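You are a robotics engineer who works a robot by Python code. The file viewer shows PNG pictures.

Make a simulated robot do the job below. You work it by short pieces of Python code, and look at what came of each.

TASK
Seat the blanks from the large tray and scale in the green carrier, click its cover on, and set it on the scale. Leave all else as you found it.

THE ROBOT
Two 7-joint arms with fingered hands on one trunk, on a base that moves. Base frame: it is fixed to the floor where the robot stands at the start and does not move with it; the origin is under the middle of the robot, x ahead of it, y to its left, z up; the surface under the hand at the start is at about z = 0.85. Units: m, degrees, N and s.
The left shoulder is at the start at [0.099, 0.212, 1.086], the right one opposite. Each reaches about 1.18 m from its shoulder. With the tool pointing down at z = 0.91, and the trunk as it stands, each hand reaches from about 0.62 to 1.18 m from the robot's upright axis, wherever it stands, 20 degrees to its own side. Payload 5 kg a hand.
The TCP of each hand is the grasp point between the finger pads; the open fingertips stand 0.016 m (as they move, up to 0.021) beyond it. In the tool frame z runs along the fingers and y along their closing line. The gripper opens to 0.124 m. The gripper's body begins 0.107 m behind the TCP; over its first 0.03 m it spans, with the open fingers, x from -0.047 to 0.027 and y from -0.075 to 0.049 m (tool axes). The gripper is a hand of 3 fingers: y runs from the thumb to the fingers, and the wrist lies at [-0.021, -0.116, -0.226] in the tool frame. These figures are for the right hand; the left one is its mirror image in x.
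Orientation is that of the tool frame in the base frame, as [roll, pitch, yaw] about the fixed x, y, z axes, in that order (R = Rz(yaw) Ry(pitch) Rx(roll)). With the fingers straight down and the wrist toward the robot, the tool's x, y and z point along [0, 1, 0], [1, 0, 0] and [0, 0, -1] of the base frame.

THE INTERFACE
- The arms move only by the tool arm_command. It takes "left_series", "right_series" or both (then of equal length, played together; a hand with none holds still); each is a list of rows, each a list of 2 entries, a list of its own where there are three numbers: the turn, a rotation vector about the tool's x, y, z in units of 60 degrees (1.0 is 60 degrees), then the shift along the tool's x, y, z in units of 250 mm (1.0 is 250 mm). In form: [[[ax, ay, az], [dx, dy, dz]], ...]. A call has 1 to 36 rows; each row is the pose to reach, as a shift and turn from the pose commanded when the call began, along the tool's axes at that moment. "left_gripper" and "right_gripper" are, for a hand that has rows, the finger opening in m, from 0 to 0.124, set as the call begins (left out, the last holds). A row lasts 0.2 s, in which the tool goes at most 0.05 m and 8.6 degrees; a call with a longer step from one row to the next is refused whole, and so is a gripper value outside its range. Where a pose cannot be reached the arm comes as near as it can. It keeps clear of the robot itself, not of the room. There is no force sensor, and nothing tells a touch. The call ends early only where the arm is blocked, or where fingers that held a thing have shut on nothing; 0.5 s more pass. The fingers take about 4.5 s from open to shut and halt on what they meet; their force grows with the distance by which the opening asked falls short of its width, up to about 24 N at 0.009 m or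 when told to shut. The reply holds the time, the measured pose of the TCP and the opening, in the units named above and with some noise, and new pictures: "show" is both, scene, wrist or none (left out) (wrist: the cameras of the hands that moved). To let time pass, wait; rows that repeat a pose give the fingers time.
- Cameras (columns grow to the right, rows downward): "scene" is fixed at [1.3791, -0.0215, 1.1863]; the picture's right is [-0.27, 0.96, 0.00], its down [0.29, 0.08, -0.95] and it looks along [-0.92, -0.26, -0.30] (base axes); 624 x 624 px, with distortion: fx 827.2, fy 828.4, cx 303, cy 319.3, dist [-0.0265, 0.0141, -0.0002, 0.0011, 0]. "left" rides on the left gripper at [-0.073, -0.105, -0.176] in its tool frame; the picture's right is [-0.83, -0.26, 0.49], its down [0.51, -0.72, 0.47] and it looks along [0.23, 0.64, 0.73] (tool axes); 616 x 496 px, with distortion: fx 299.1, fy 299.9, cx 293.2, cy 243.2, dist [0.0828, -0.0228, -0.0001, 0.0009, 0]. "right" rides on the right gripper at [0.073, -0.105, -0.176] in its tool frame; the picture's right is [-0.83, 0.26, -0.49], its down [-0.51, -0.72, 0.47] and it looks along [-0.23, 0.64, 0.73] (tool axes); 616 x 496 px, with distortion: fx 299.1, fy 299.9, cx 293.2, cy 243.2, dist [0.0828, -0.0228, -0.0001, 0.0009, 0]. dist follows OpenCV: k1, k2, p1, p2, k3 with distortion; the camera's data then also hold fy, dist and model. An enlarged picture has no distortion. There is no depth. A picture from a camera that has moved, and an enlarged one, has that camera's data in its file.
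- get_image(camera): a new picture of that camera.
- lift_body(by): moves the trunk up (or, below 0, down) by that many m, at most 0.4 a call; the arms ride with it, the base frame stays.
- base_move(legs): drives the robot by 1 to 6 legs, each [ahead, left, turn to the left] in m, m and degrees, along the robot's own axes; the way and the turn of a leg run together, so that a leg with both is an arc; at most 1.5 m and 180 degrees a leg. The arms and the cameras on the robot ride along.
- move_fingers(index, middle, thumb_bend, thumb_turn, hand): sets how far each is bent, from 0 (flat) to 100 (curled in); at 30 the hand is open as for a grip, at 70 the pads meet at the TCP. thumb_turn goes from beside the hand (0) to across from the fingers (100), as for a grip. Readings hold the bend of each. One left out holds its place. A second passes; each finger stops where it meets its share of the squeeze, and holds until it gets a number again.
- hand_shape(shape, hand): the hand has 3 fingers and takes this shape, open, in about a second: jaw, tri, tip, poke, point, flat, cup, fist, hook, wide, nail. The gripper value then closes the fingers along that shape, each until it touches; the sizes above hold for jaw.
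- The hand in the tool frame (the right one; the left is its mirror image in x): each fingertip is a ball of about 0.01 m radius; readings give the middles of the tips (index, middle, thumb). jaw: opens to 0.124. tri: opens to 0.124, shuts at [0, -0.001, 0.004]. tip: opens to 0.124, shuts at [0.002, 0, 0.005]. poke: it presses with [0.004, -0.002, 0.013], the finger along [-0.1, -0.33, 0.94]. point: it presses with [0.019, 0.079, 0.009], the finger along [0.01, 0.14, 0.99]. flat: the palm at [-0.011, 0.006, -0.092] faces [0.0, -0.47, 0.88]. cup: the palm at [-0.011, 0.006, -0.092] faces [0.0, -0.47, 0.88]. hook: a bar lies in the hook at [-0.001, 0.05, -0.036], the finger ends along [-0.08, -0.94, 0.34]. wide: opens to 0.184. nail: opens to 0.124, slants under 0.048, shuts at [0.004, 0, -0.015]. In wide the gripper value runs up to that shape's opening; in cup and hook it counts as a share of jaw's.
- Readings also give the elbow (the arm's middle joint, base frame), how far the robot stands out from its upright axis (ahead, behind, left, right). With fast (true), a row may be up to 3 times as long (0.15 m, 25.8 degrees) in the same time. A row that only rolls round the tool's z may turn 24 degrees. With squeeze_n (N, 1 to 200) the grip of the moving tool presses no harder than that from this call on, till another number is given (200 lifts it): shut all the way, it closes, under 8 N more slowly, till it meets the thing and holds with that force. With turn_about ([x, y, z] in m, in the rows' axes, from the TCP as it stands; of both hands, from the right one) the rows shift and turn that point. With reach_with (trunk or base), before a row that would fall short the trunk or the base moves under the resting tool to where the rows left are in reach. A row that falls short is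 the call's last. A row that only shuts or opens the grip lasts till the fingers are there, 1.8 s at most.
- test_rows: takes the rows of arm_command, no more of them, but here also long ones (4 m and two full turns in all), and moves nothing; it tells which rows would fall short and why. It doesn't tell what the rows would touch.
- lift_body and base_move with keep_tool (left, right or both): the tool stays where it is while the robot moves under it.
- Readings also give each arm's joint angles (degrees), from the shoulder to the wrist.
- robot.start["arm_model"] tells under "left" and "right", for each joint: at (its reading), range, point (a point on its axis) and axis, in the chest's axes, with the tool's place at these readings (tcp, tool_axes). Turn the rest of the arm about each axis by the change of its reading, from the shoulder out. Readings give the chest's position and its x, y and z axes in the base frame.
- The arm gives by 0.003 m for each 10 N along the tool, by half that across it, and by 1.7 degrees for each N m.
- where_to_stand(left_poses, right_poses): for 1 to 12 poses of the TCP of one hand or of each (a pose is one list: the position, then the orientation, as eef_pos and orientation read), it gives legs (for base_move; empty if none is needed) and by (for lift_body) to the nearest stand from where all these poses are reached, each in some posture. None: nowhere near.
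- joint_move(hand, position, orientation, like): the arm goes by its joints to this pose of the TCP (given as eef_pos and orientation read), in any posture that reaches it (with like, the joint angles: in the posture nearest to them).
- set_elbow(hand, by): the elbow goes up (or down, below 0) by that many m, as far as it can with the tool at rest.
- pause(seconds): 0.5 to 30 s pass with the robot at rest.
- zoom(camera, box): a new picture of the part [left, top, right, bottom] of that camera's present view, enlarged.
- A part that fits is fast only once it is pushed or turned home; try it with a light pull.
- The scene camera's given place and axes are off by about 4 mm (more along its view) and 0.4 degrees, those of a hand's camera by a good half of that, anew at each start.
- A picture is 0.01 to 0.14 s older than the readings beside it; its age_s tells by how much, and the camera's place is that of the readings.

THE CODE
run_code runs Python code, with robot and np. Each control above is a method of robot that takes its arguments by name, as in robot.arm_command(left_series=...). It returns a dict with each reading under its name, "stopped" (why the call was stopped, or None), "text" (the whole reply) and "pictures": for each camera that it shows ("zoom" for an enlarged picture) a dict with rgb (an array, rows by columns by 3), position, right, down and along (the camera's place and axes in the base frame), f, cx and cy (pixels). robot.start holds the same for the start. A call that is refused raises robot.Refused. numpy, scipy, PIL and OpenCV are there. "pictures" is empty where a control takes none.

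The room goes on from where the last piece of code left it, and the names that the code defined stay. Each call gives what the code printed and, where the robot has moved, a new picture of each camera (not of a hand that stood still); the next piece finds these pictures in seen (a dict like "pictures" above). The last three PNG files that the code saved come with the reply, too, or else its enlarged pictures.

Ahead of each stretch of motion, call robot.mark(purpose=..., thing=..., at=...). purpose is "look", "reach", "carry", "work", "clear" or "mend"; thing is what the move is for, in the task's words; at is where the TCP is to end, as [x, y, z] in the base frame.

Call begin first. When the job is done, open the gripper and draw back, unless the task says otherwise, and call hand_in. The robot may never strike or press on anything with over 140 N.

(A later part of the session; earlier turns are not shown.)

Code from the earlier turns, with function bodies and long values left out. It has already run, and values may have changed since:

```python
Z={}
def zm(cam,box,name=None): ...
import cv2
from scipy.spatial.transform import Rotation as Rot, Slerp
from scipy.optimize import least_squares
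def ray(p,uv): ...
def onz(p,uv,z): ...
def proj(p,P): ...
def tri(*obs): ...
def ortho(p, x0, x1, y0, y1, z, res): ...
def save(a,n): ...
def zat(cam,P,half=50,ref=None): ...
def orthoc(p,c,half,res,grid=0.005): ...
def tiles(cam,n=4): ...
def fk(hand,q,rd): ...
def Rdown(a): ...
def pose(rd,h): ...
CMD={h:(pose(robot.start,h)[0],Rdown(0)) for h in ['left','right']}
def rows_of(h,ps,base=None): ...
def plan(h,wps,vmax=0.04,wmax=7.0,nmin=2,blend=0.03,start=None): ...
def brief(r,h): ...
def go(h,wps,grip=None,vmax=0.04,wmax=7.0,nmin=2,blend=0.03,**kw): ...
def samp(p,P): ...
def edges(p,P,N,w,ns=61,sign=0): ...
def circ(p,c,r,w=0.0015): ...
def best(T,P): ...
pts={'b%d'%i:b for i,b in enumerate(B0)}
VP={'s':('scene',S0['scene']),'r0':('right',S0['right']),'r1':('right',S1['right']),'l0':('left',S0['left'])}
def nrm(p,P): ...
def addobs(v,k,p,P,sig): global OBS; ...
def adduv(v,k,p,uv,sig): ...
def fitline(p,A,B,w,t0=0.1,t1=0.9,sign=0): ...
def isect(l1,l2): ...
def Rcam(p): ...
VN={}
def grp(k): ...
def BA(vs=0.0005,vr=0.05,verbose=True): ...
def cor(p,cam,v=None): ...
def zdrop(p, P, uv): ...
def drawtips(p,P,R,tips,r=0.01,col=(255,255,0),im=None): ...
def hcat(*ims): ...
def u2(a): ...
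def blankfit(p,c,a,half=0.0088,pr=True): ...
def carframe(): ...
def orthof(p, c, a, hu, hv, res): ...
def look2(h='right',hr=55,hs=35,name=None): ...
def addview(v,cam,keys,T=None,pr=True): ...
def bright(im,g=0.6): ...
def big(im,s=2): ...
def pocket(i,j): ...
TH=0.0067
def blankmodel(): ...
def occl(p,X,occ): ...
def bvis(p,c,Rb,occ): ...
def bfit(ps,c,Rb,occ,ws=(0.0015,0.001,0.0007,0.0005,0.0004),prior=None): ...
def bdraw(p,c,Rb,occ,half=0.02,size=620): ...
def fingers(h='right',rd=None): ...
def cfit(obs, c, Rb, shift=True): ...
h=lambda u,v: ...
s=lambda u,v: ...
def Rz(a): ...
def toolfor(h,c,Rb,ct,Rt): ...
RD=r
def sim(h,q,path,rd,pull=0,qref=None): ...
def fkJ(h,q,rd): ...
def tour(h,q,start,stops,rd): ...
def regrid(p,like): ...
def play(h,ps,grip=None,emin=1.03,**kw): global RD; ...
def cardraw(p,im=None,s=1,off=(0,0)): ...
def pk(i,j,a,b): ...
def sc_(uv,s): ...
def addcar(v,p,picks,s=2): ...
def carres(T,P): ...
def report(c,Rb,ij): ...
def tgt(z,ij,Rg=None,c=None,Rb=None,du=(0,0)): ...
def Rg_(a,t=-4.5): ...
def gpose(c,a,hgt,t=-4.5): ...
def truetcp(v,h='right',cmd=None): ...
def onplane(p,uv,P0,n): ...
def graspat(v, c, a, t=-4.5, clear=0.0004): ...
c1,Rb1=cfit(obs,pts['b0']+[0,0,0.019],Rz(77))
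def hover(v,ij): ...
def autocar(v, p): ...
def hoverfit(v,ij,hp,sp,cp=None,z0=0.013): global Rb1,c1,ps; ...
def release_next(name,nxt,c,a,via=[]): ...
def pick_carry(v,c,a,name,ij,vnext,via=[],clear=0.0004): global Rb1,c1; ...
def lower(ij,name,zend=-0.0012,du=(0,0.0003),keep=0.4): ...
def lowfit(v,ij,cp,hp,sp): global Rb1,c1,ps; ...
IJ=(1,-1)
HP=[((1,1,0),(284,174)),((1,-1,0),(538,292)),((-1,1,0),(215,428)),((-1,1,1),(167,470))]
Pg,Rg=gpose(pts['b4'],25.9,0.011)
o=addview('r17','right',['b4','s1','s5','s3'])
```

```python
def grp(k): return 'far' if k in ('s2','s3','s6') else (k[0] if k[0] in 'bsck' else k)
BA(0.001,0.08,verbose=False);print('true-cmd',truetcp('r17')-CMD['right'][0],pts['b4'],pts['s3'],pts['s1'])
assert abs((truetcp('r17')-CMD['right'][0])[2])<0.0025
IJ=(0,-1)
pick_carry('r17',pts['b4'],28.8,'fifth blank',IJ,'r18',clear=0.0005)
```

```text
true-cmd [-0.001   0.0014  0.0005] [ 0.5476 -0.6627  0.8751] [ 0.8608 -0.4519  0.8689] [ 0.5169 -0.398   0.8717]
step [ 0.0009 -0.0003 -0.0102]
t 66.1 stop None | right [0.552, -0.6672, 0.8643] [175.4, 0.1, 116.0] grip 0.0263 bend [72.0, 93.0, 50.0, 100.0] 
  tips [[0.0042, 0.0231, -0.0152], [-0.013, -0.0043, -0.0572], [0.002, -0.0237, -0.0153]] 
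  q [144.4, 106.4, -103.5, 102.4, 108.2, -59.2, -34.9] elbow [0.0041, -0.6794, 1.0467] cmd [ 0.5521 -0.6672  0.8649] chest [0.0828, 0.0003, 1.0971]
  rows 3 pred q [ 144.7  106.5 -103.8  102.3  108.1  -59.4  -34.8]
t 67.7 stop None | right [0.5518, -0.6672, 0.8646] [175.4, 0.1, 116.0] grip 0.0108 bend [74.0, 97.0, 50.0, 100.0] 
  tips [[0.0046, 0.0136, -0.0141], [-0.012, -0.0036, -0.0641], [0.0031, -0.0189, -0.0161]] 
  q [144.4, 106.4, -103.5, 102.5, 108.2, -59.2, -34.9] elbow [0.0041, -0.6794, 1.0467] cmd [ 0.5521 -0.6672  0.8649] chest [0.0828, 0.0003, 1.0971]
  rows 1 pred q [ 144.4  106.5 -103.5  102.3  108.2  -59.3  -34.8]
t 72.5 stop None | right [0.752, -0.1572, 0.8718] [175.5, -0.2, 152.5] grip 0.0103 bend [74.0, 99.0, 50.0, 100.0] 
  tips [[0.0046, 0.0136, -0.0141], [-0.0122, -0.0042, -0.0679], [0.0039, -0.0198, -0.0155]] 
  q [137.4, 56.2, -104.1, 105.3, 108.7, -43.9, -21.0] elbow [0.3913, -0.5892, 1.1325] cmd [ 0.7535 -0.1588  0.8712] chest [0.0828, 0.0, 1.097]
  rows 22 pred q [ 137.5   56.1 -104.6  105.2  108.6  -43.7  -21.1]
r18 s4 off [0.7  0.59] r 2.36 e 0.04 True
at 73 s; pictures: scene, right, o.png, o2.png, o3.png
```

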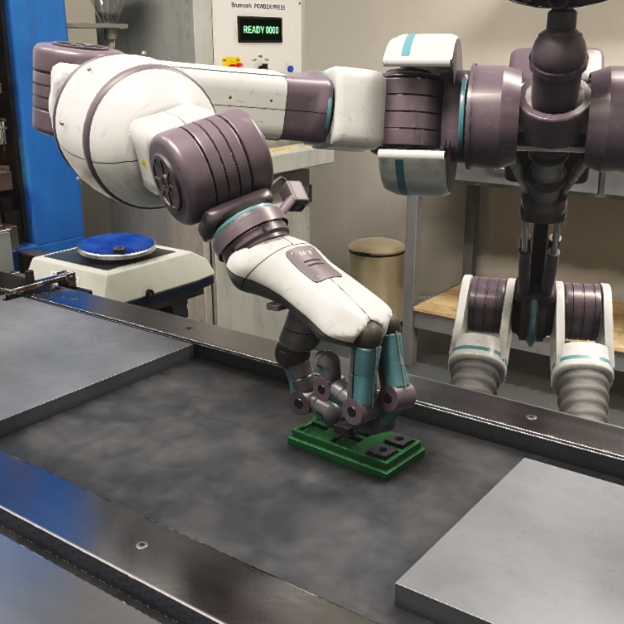

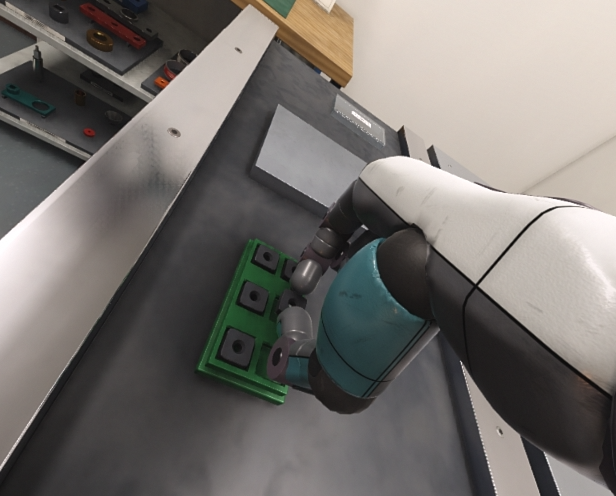

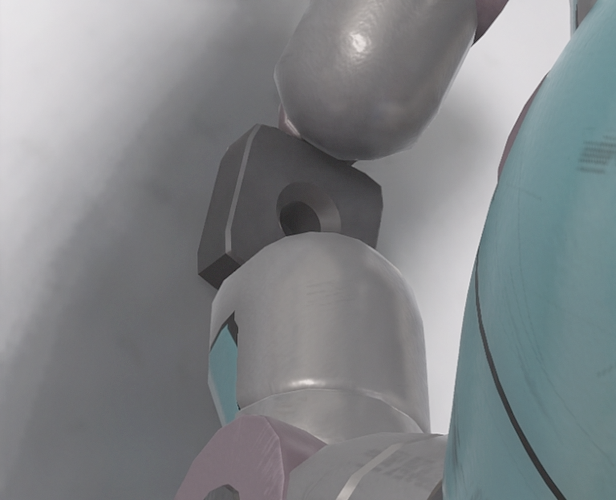

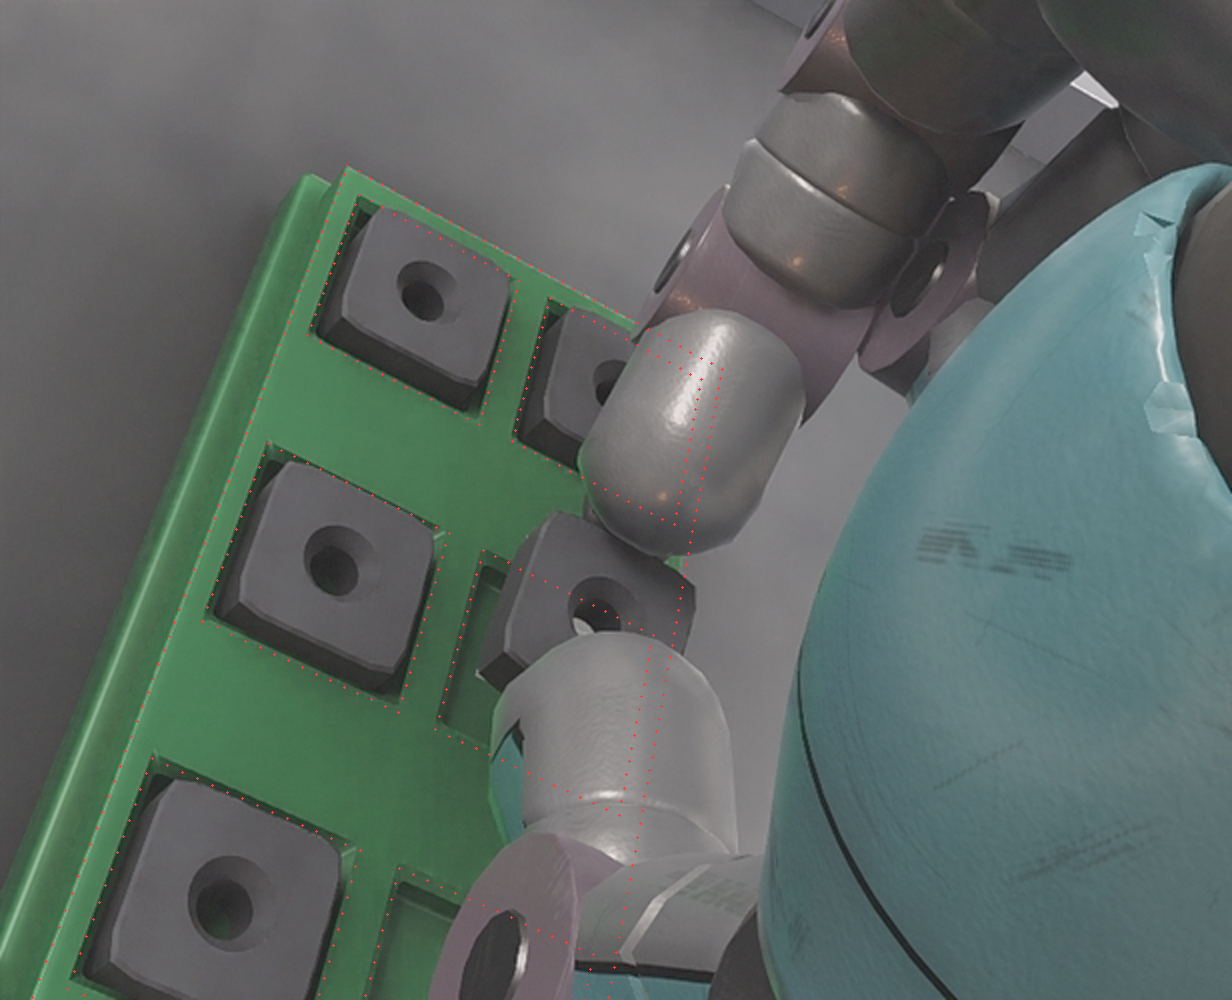

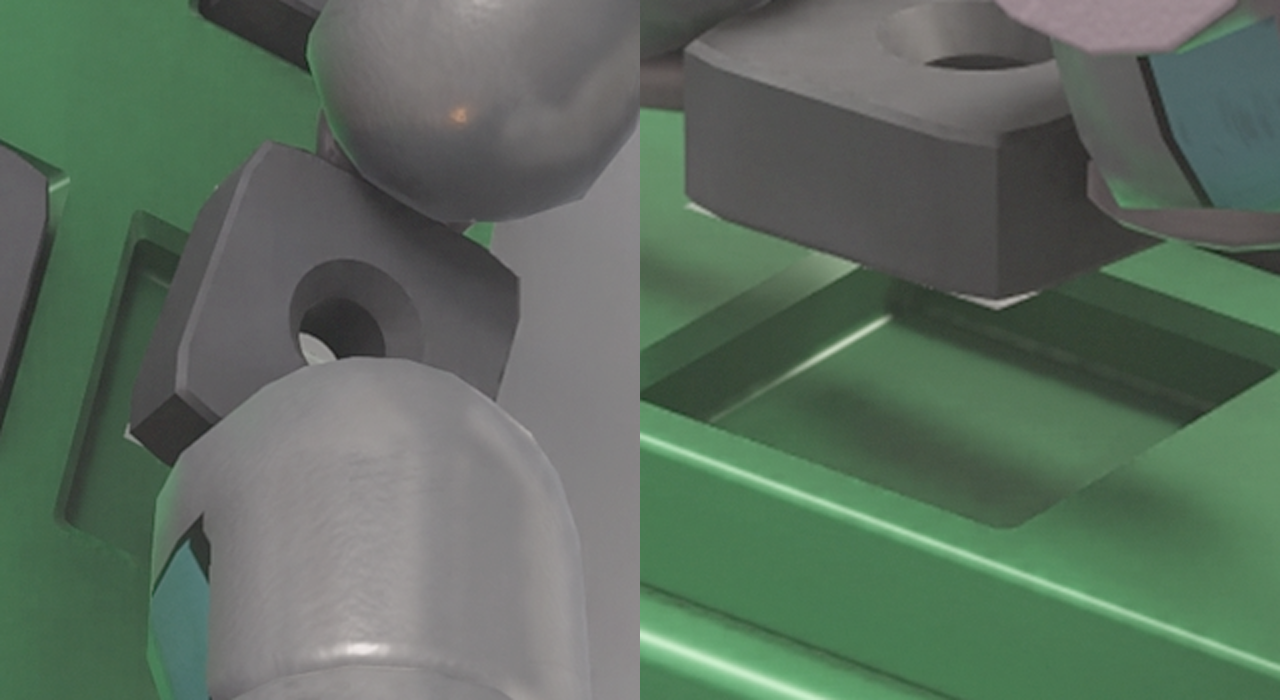

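```python
HP=[((1,1,0),(266,142)),((1,-1,0),(518,278)),((-1,1,0),(178,390)),((-1,1,1),(130,430))]
hoverfit('r18',IJ,HP,[((-1,-1,0),(686,53)),((-1,-1,1),(689,203)),((1,-1,0),(998,144)),((1,-1,1),(998,301))],
 [((.05,.026),(346,168)),(pk(0,1,-1,1),(204,618)),(pk(0,-1,1,1),(481,548)),(pk(0,1,1,1),(269,442)),(pk(0,-1,-1,1),(438,729)),(pk(-1,-1,1,1),(398,867)),(pk(-1,1,1,1),(152,755))])
LASTB=pocket(*IJ)+[0,0,0.005]
lower(IJ,'fifth blank',zend=-0.0015,du=(-0.0004,0.0001))
```

```text
res [ 0.15 -0.28  0.23  0.04 -0.13  0.15 -0.21  0.19 -0.04 -0.05 -0.05 -0.14  0.06  0.25  0.15 -0.03]
bottom centre vs pocket (u,v,z) mm [0.4  1.33 7.61] rpy [-2.5 -4.1 -4.4] in tool [  7.6  -1.4 -10.1]
bottom centre vs pocket (u,v,z) mm [0.42 1.44 7.63] rpy [-1.7 -4.  -4.8] in tool [  7.7  -1.4 -10.2]
t 73.6 stop None | right [0.7544, -0.1583, 0.8632] [178.0, -1.4, 157.0] grip 0.0108 bend [74.0, 99.0, 50.0, 100.0] 
  tips [[0.0046, 0.0136, -0.0141], [-0.0122, -0.0042, -0.0679], [0.0039, -0.0198, -0.0155]] 
  q [137.0, 54.1, -104.1, 102.1, 113.4, -48.0, -27.7] elbow [0.4035, -0.5749, 1.1302] cmd [ 0.7544 -0.1596  0.8618] chest [0.0851, -0.0005, 1.0948]
  rows 3 pred q [ 136.    54.2 -103.3  101.9  112.9  -48.2  -27.8]
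at 74 s; pictures: scene, right, o.png
```

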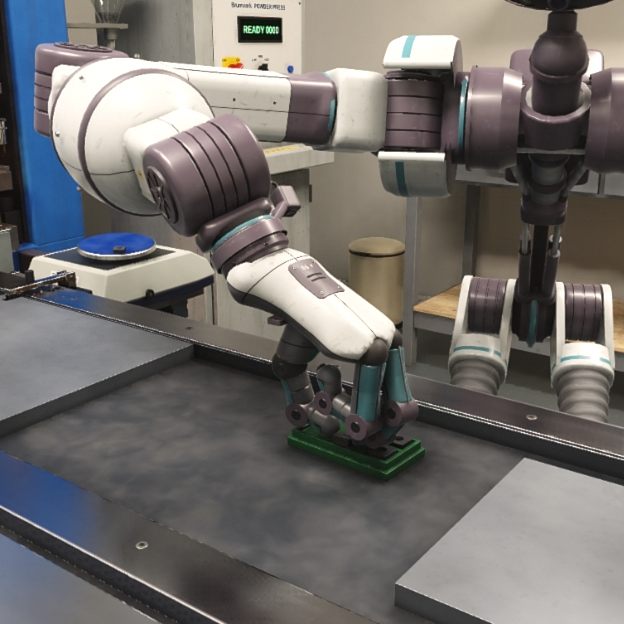

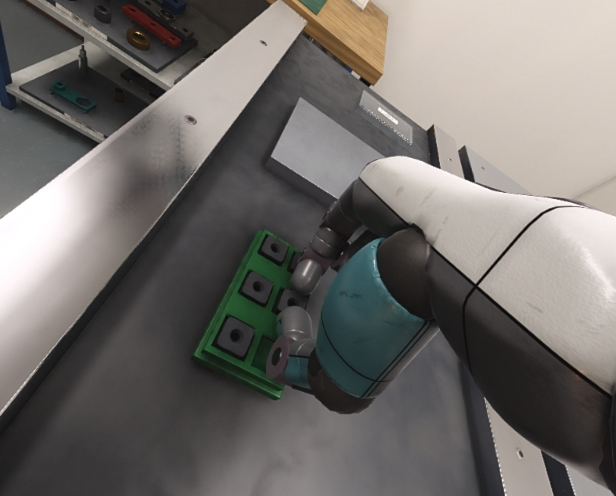

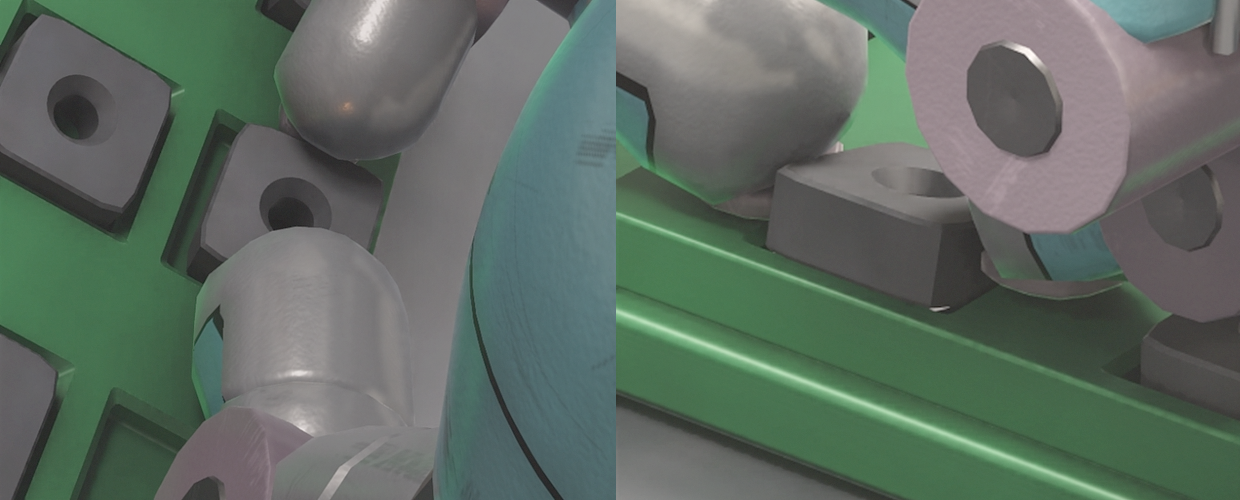

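```python
f2=lambda u,v:((u-120)*2+0.5,(v-50)*2+0.5)
HP=[((1,1,0),f2(247,124)),((1,-1,0),f2(381,182)),((-1,1,0),f2(202,246)),((-1,1,1),f2(186,273))]
lowfit('r19',IJ,[(pk(0,-1,-1,1),(160,261)),(pk(0,-1,1,1),(217,109)),(pk(-1,-1,1,1),(112,388)),(pk(0,1,-1,-1),(125,241)),(pk(0,1,1,-1),(186,88)),(pk(-1,1,1,-1),(75,367))],
HP,[((-1,-1,0),(777,172)),((-1,-1,1),(766,247)),((1,-1,0),(941,227)),((1,-1,1),(931,308))])
```

```text
res [-0.02 -0.21  0.27  0.02 -0.13  0.17 -0.12  0.03 -0.12 -0.08 -0.04 -0.07  0.11  0.29  0.07 -0.1 ]
bottom centre vs pocket (u,v,z) mm [ 0.21 -1.85 -1.6 ] rpy [-11.4  -0.1  -0.3] in tool [ 6.9 -0.6 -9.9]
bottom centre vs pocket (u,v,z) mm [ 0.42 -1.7  -1.66] rpy [-11.1  -0.1   0.9] in tool [ 7.  -0.4 -9.8]
at 74 s; pictures: o.png
```

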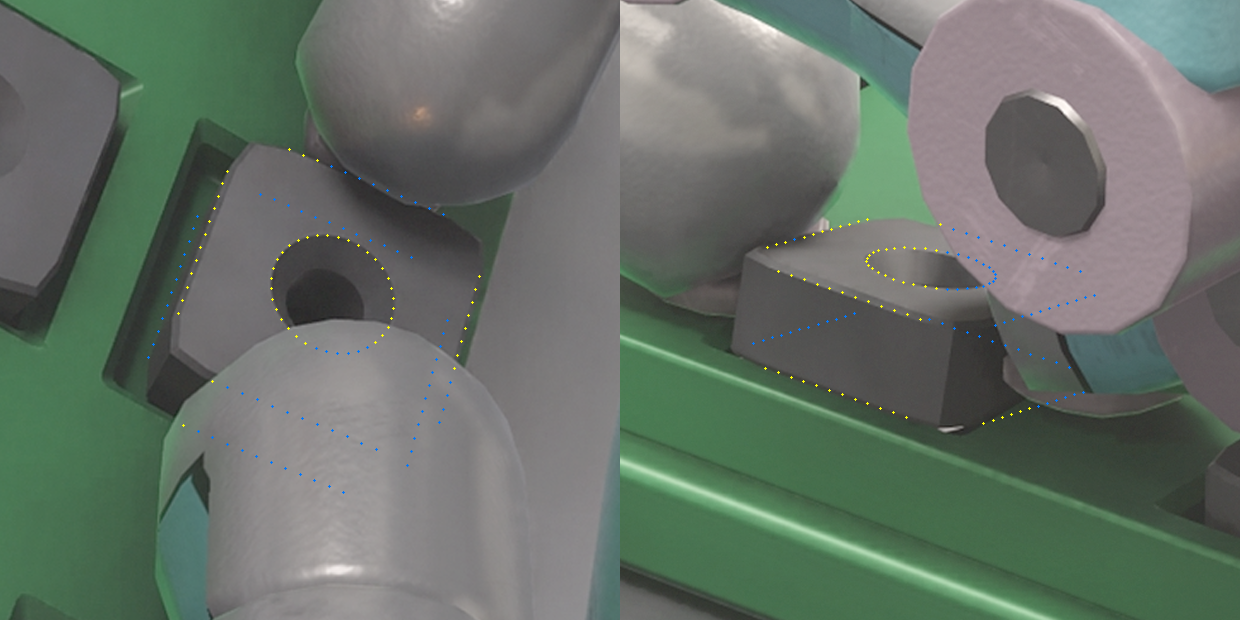

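```python
P,R=CMD['right'];cc,ca=carframe()
P1=P+u2(ca+90)*0.0007+[0,0,0.0008];P2=P+u2(ca+90)*0.0017-u2(ca)*0.0001+[0,0,0.0008]
robot.mark(purpose='carry',thing='fifth blank into its pocket',at=list(map(float,P2)))
r=play('right',[(P1,R),(P2,R)])
a=zm('right',[245,270,345,350]);b=zat('scene',LASTB,30)
save(hcat(bright(a['rgb']),bright(b['rgb'][60:560])),'o.png')
```

```text
t 74.1 stop None | right [0.754, -0.1593, 0.8624] [177.9, -1.4, 157.0] grip 0.0107 bend [74.0, 99.0, 50.0, 100.0] 
  tips [[0.0046, 0.0136, -0.0141], [-0.0122, -0.0042, -0.0679], [0.0034, -0.0194, -0.0151]] 
  q [137.0, 54.3, -104.1, 102.2, 113.3, -47.9, -27.6] elbow [0.4036, -0.5818, 1.1293] cmd [ 0.7528 -0.1589  0.8626] chest [0.0849, -0.0005, 1.0951]
  rows 2 pred q [ 137.1   54.4 -104.2  102.6  113.1  -47.8  -27.4]
at 74 s; pictures: scene, o.png
```

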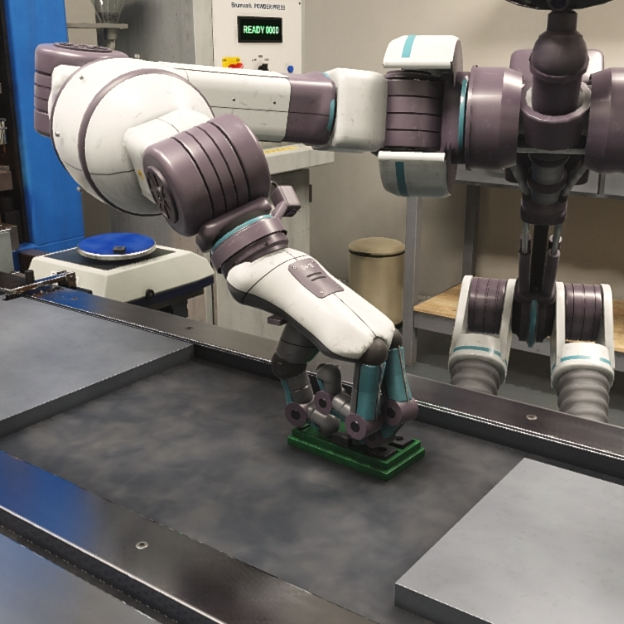

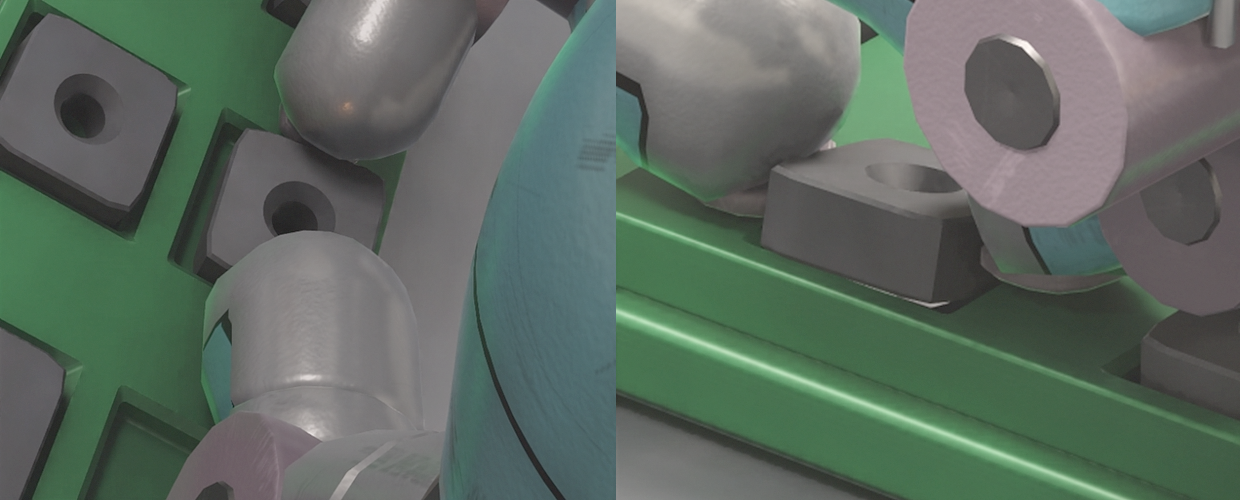

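```python
HP=[((1,1,0),f2(246,128)),((1,-1,0),f2(383,180)),((-1,1,0),f2(208,253)),((-1,1,1),f2(195,278))]
lowfit('r20',IJ,[(pk(0,-1,-1,1),(167,259)),(pk(0,-1,1,1),(224,107)),(pk(-1,-1,1,1),(120,386)),(pk(0,1,-1,-1),(132,239)),(pk(0,1,1,-1),(192,87)),(pk(-1,1,1,-1),(82,365))],
HP,[((-1,-1,0),(770,170)),((-1,-1,1),(761,244)),((1,-1,0),(941,221)),((1,-1,1),(933,303))])
print(VN['r19'],VN['r20'])
```

```text
res [ 0.13 -0.27  0.27  0.    0.01  0.2  -0.35  0.23  0.02 -0.13 -0.01 -0.03  0.16  0.32  0.02 -0.15]
bottom centre vs pocket (u,v,z) mm [-0.49 -1.68 -1.36] rpy [-11.1   0.1   2.5] in tool [ 5.4 -1.4 -9.4]
bottom centre vs pocket (u,v,z) mm [-0.42 -1.67 -1.66] rpy [-11.9   0.6   2. ] in tool [ 5.5 -1.3 -9.1]
[ 0.      0.0003 -0.0004  0.0002 -0.0001  0.0003] [ 0.0004  0.0001  0.0013  0.     -0.     -0.0001]
at 74 s; pictures: o.png
```

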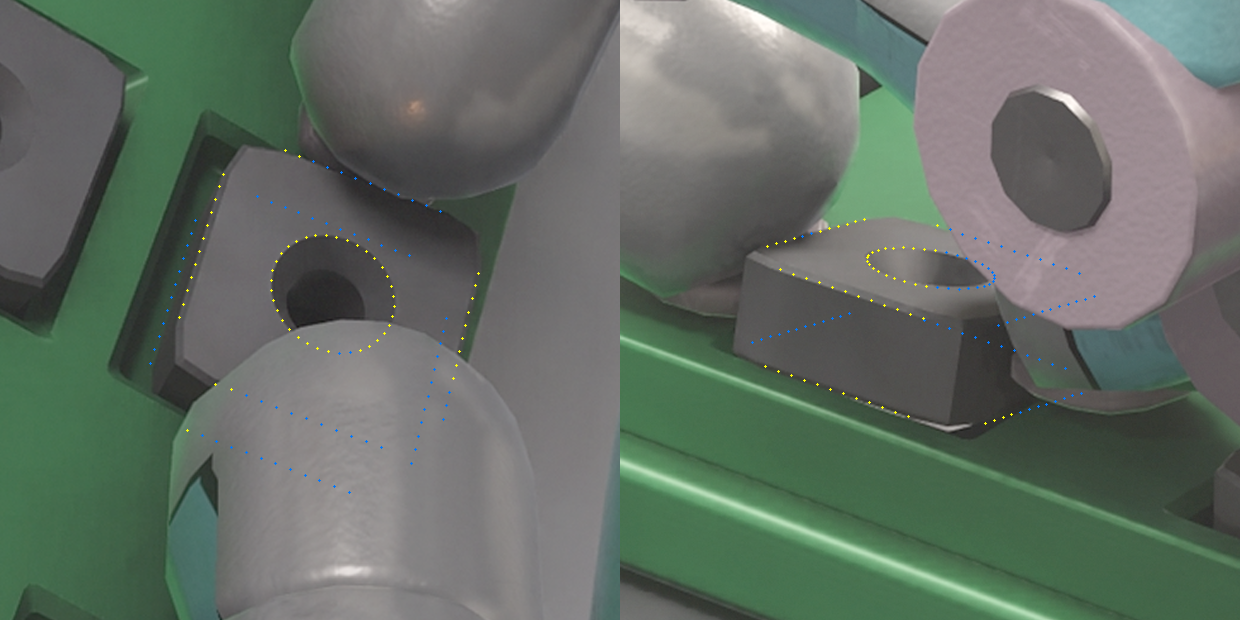

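```python
P,R=CMD['right'];cc,ca=carframe()
R2=Rz(-1)@R
P2=c1+Rz(-1)@(P-c1)+u2(ca+90)*0.0017+u2(ca)*0.0003
r=play('right',[((P+P2)/2,Rz(-.5)@R),(P2,R2)])
a=zm('right',[245,270,345,350]);b=zat('scene',LASTB,30)
save(hcat(bright(a['rgb']),bright(b['rgb'][60:560])),'o.png')
```

```text
t 74.9 stop None | right [0.7511, -0.1572, 0.8639] [177.9, -1.4, 156.2] grip 0.0107 bend [74.0, 99.0, 50.0, 100.0] 
  tips [[0.0046, 0.0136, -0.0141], [-0.0122, -0.0042, -0.0679], [0.0034, -0.0194, -0.0151]] 
  q [137.3, 54.4, -104.3, 102.8, 112.5, -47.5, -26.1] elbow [0.4036, -0.582, 1.1315] cmd [ 0.7514 -0.1581  0.8626] chest [0.0848, -0.0005, 1.0951]
  rows 2 pred q [ 137.4   54.5 -104.6  103.2  112.2  -47.2  -25.7]
at 75 s; pictures: scene, o.png
```

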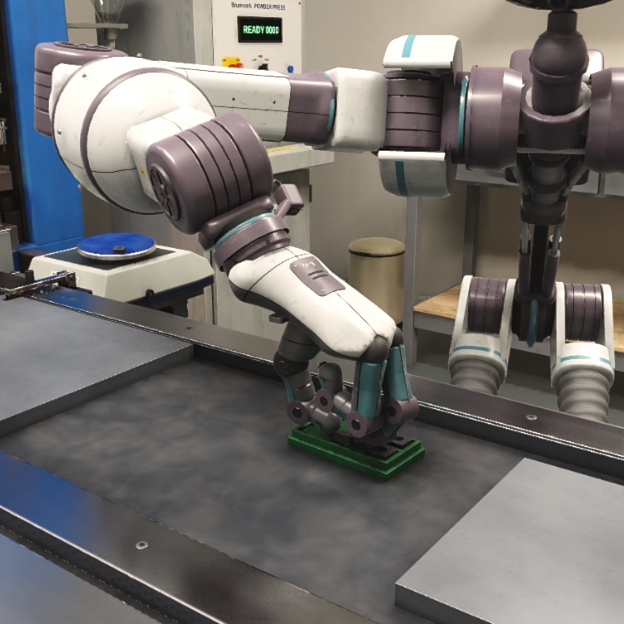

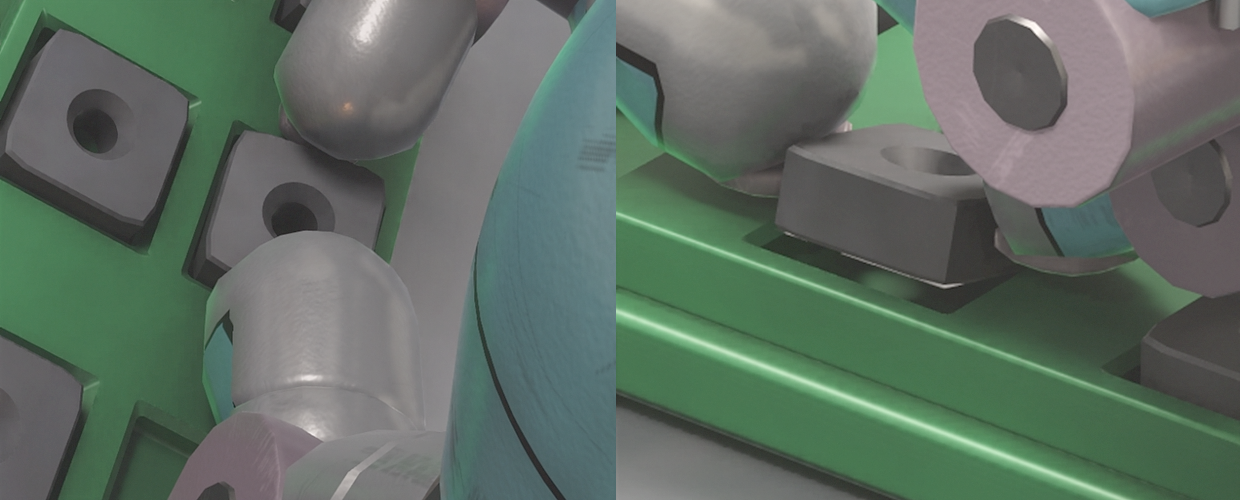

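```python
HP=[((1,1,0),f2(245,130)),((1,-1,0),f2(383,181)),((-1,1,0),f2(207,254)),((-1,1,1),f2(195,278))]
lowfit('r21',IJ,[(pk(0,-1,-1,1),(181,272)),(pk(0,-1,1,1),(234,120)),(pk(-1,-1,1,1),(137,400)),(pk(0,1,-1,-1),(146,254)),(pk(0,1,1,-1),(202,99)),(pk(-1,1,1,-1),(99,380))],
HP,[((-1,-1,0),(786,152)),((-1,-1,1),(776,227)),((1,-1,0),(956,203)),((1,-1,1),(947,286))])
# the blank on the scale, before the knock (level) : depth from its known size
p=cor(Z['s_sc'],'scene');c0=onz(p,(330,245),0.905)
for a0 in [5,12]:
    c,Rb,e=bfit([p],c0,Rz(a0),[],ws=(0.0015,0.001,0.0007,0.0005,0.0004,0.0004));print(c,Rot.from_matrix(Rb).as_euler('xyz',degrees=True),e)
Z['s_w']=zm('scene',[90,220,150,280]);q=cor(Z['s_w'],'scene')
save(hcat(bdraw(p,c,Rb,[]),bright(q['rgb'])),'o2.png')
```

```text
res [ 0.14 -0.4   0.25 -0.13 -0.01  0.18 -0.37  0.34 -0.   -0.08 -0.   -0.06  0.07  0.37 -0.04 -0.17]
bottom centre vs pocket (u,v,z) mm [-0.45  0.29 -0.74] rpy [-12.   -0.    1.6] in tool [  5.8  -1.6 -10. ]
bottom centre vs pocket (u,v,z) mm [-0.48  0.25 -0.91] rpy [-13.1   0.5   2.6] in tool [ 5.9 -1.6 -9.8]
[ 0.1539 -0.672   0.8856] [-0.5199  1.1654  2.2582] 0.06724284099027293
[ 0.1556 -0.6711  0.886 ] [-0.4766  1.1718  2.3845] 0.06681030319201209
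at 75 s; pictures: o.png, o2.png
```

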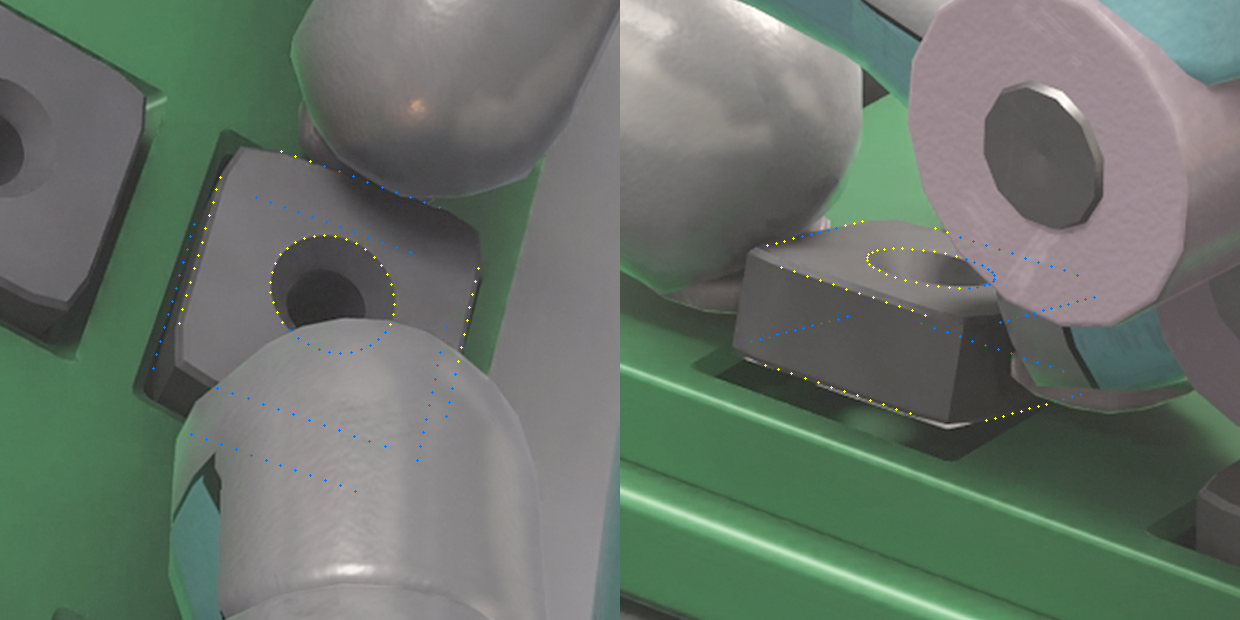

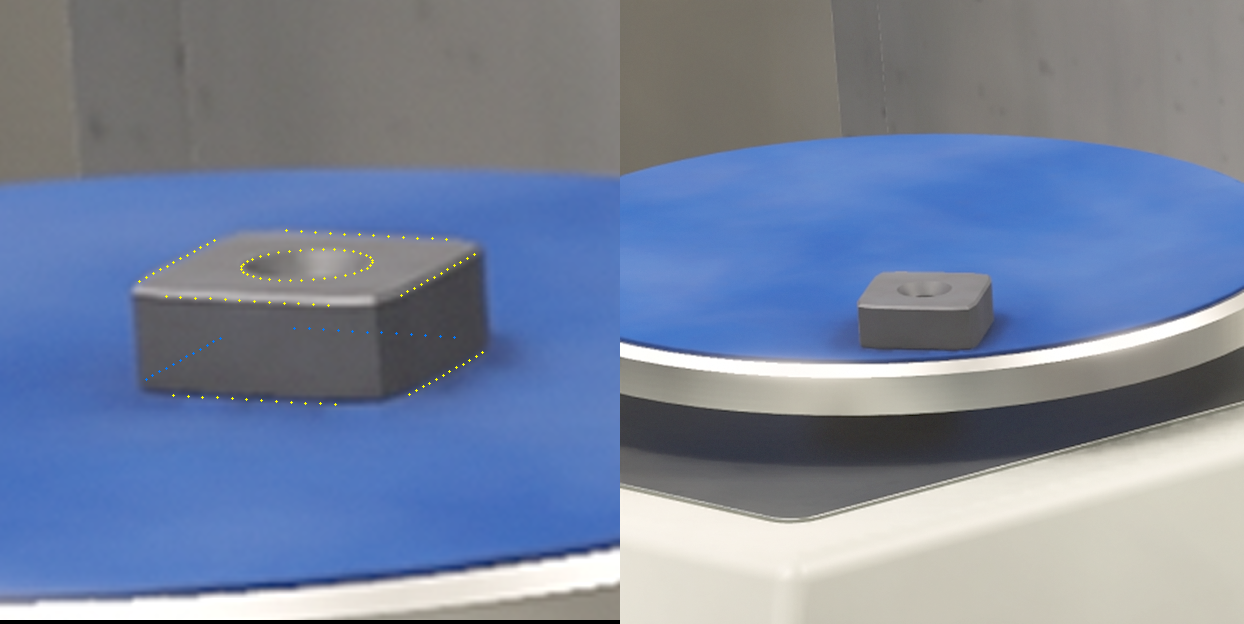

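```python
def panedge(p):
    im=p['rgb'].astype(np.float32);R_,G_,B_=im[...,0],im[...,1],im[...,2]
    m=((B_>G_*1.9)&(B_>R_*2)&(B_>70)&(R_>G_*0.25)).astype(np.uint8)
    m=cv2.morphologyEx(m,cv2.MORPH_OPEN,np.ones((5,5),np.uint8))
    cs,_=cv2.findContours(m,cv2.RETR_EXTERNAL,cv2.CHAIN_APPROX_NONE);return max(cs,key=cv2.contourArea)[:,0].astype(float)
def panres(p,E,c,n,r):
    d=np.array([ray(p,e)[1] for e in E]);X=p['position']+d*((c-p['position'])@n/(d@n))[:,None]
    Y=c+(X-c)/np.linalg.norm(X-c,axis=1)[:,None]*r
    t=proj(p,Y+np.cross(n,Y-c)*1e-3)-proj(p,Y);t/=np.linalg.norm(t,axis=1)[:,None]
    e=proj(p,Y)-E;return e[:,0]*t[:,1]-e[:,1]*t[:,0]
pA=cor(Z['s_sc'],'scene');pB=cor(Z['s_sc3'],'scene');EA=panedge(pA)[::6];EB=panedge(pB)[::6]
up=np.array([0,0,1.])
f=least_squares(lambda x:panres(pA,EA,np.r_[x[:2],0.8793],up,x[2]),[.155,-.68,.06],loss='cauchy');print(f.x,np.median(abs(f.fun)));panA=np.r_[f.x[:2],0.8793];rp=f.x[2]
nv=lambda a,b:np.array([a,b,1])/np.linalg.norm([a,b,1])
f=least_squares(lambda x:panres(pB,EB,x[:3],nv(*x[3:]),rp),np.r_[panA,0.07,0.03],loss='cauchy');print(f.x[:3]-panA,f.x[3:],np.degrees(np.hypot(*f.x[3:])),np.median(abs(f.fun)))
panB=f.x[:3];nB=nv(*f.x[3:])
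w=onplane(q,(924-620,290),panB+nB*TH,nB);print('blank',w,w-panB)
Rw=Rot.align_vectors([nB],[up])[0].as_matrix()@Rz(15)
c,Rb,e=bfit([q],w,Rw,[],ws=(0.001,0.0007,0.0005,0.0004,0.0004));print(c,Rot.from_matrix(Rb).as_euler('xyz',degrees=True),e)
ims=[]
for p,E in [(pA,EA),(pB,EB)]:
    im=p['rgb'].copy()
    for e in E: cv2.circle(im,tuple(map(int,e)),1,(255,255,0),-1)
    ims.append(im)
save(hcat(*ims),'o.png')
P,R=CMD['right']
for a in [15,105,-75]:
    print(a);tour('right',RD['right_joint angles'],CMD['right'],[('up',P+[0,0,.08],R),('scale',w+[0,0,.06],Rg_(a)),('down',w-[0,0,.01],Rg_(a))],RD)
    print(robot.test_rows(right_series=rows_of('right',[(P+[0,0,.08],R),(w+[0,0,.06],Rg_(a)),(w-[0,0,.01],Rg_(a))]))['text'])
```

```text
[ 0.1612 -0.6793  0.0604] 0.8188990820790306
[0.0183 0.0137 0.0043] [0.0584 0.045 ] 4.224417596551904 0.7163542746640669
blank [ 0.2199 -0.6399  0.8868] [0.0404 0.0257 0.0032]
[ 0.2036 -0.6486  0.8828] [-2.0433  5.2545 14.8452] 0.0545933152839414
15
up [ 143.   54. -102.  102.  116.  -53.  -24.] elbow [ 0.4  -0.58  1.16] lowest [ 0.4  -0.58  1.14] err 0.0
scale [154. 144. -80. 125. 109. -90. -30.] elbow [-0.23 -0.52  0.92] lowest [-0.23 -0.52  0.92] err 0.0
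down [157. 147. -89. 126. 104. -86. -35.] elbow [-0.23 -0.5   0.89] lowest [-0.23 -0.5   0.89] err 0.0375
every row is in reach
right fingertips at the last pose, as now bent (base frame): [[0.231, -0.631, 0.893], [0.214, -0.653, 0.945], [0.2, -0.641, 0.892]]
105
up [ 143.   54. -102.  102.  116.  -53.  -24.] elbow [ 0.4  -0.58  1.16] lowest [ 0.4  -0.58  1.14] err 0.0
scale [ 129.  124.  -81.  111.  133. -115. -105.] elbow [-0.14 -0.63  1.08] lowest [-0.09 -0.65  1.01] err 0.06
down [ 129.  125.  -90.  112.  128. -111. -110.] elbow [-0.15 -0.62  1.07] lowest [-0.15 -0.62  1.07] err 0.0
every row is in reach
right fingertips at the last pose, as now bent (base frame): [[0.212, -0.628, 0.893], [0.234, -0.645, 0.945], [0.222, -0.659, 0.892]]
-75
up [ 143.   54. -102.  102.  116.  -53.  -24.] elbow [ 0.4  -0.58  1.16] lowest [ 0.4  -0.58  1.14] err 0.0
scale [ 156.  141.  -83.  144.   56. -111.   63.] elbow [-0.2  -0.54  0.92] lowest [-0.2  -0.54  0.92] err 0.1715
down [ 155.  147.  -95.  144.   46. -102.   63.] elbow [-0.23 -0.5   0.9 ] lowest [-0.23 -0.5   0.9 ] err 0.1048
right hand would fall short: row 2, 3 (row 2: joint 4 at its end (1 is at the shoulder); short by 0.394 m and 78.0 degrees; the last pose is in reach with the trunk moved by -0.2 m; with reach_with the robot looks for a place from which the rows are in reach)
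right fingertips at the last pose, as now bent (base frame): [[0.228, -0.65, 0.893], [0.206, -0.633, 0.945], [0.218, -0.619, 0.892]]
at 75 s; pictures: scene, o.png
```

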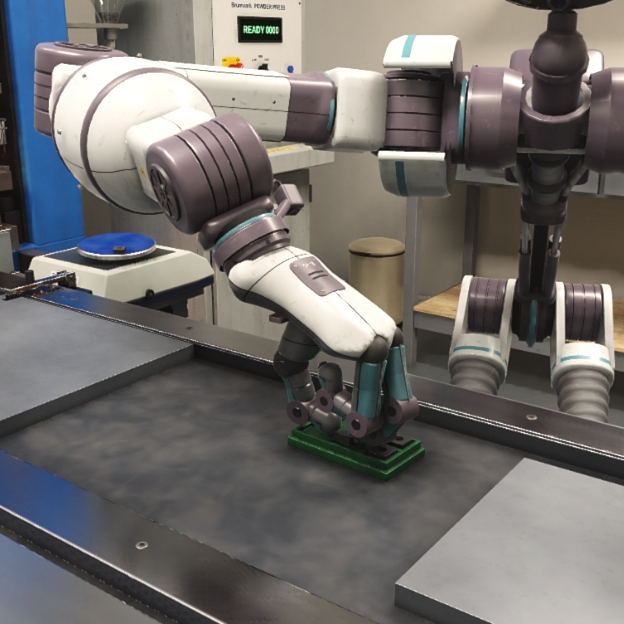

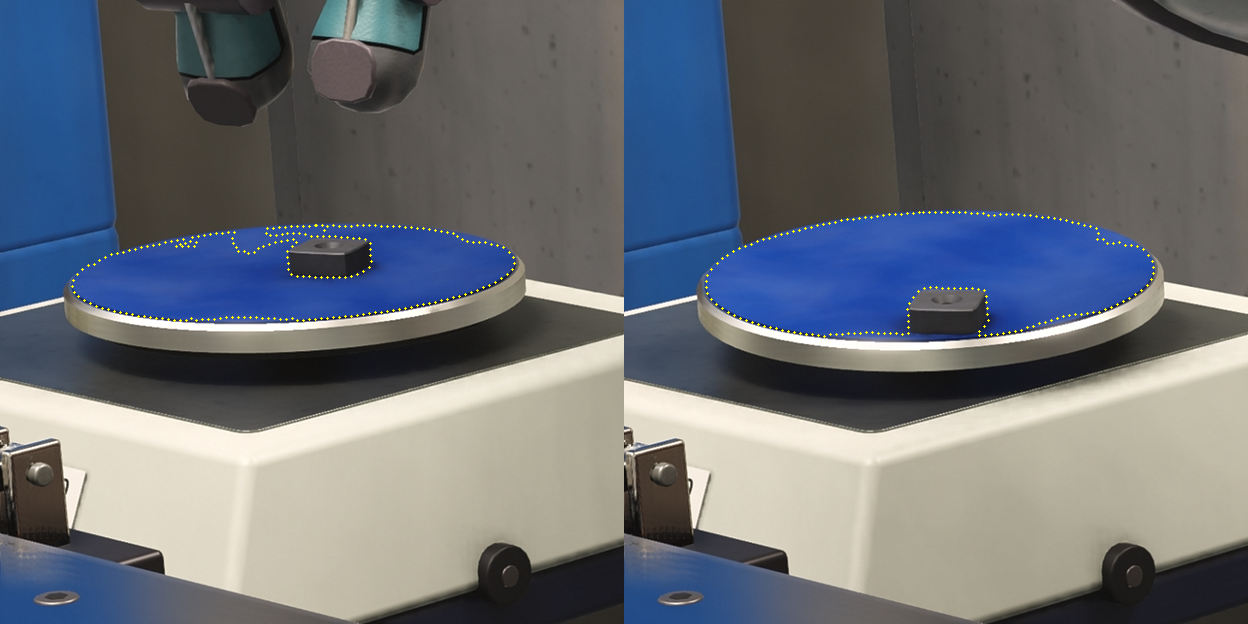

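```python
acc=[zm('scene',[65,200,170,300])['rgb'].astype(float) for i in range(4)]
B_=np.mean(acc,0);A_=Z['s_sc']['rgb'].astype(float)
st=lambda im:big(np.clip(im[280:450,40:560]*4.5,0,255).astype(np.uint8),2.4)
save(np.vstack([st(A_),st(B_)]),'o.png')
Z['s_wide']=zm('scene',[0,100,330,430]);save(big(bright(Z['s_wide']['rgb'],0.7),1.6),'o2.png')
```

```text
at 75 s; pictures: o.png, o2.png
```

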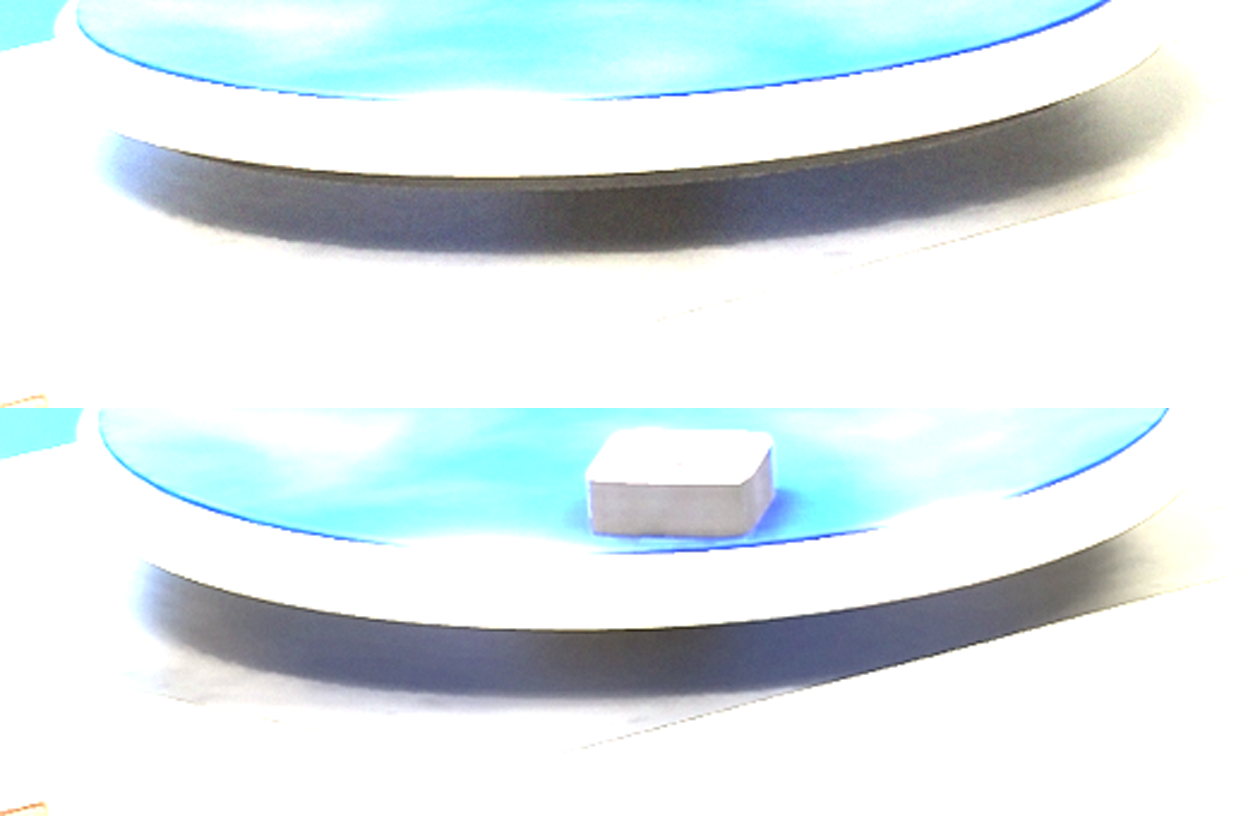

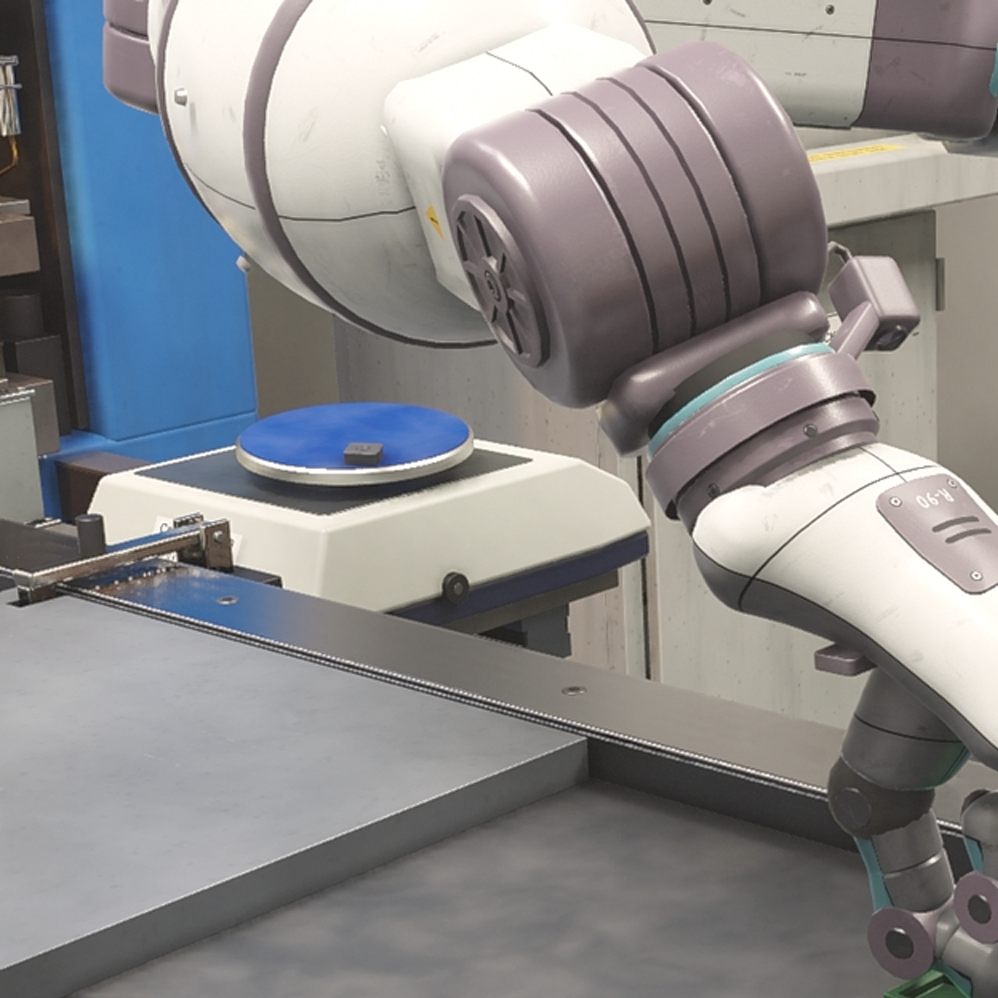

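```python
Z['l_cov']=zm('left',[255,172,355,262]);Z['r_cov']=zm('right',[335,75,435,155])
VP['l1']=('left',Z['l_cov'])
save(hcat(bright(Z['l_cov']['rgb'],.8),bright(Z['r6_cov']['rgb'],.8)),'o.png');save(big(bright(Z['l_cov']['rgb'],.8)),'o2.png');save(big(bright(Z['r6_cov']['rgb'],.8)),'o3.png')
```

```text
at 75 s; pictures: o.png, o2.png, o3.png
```

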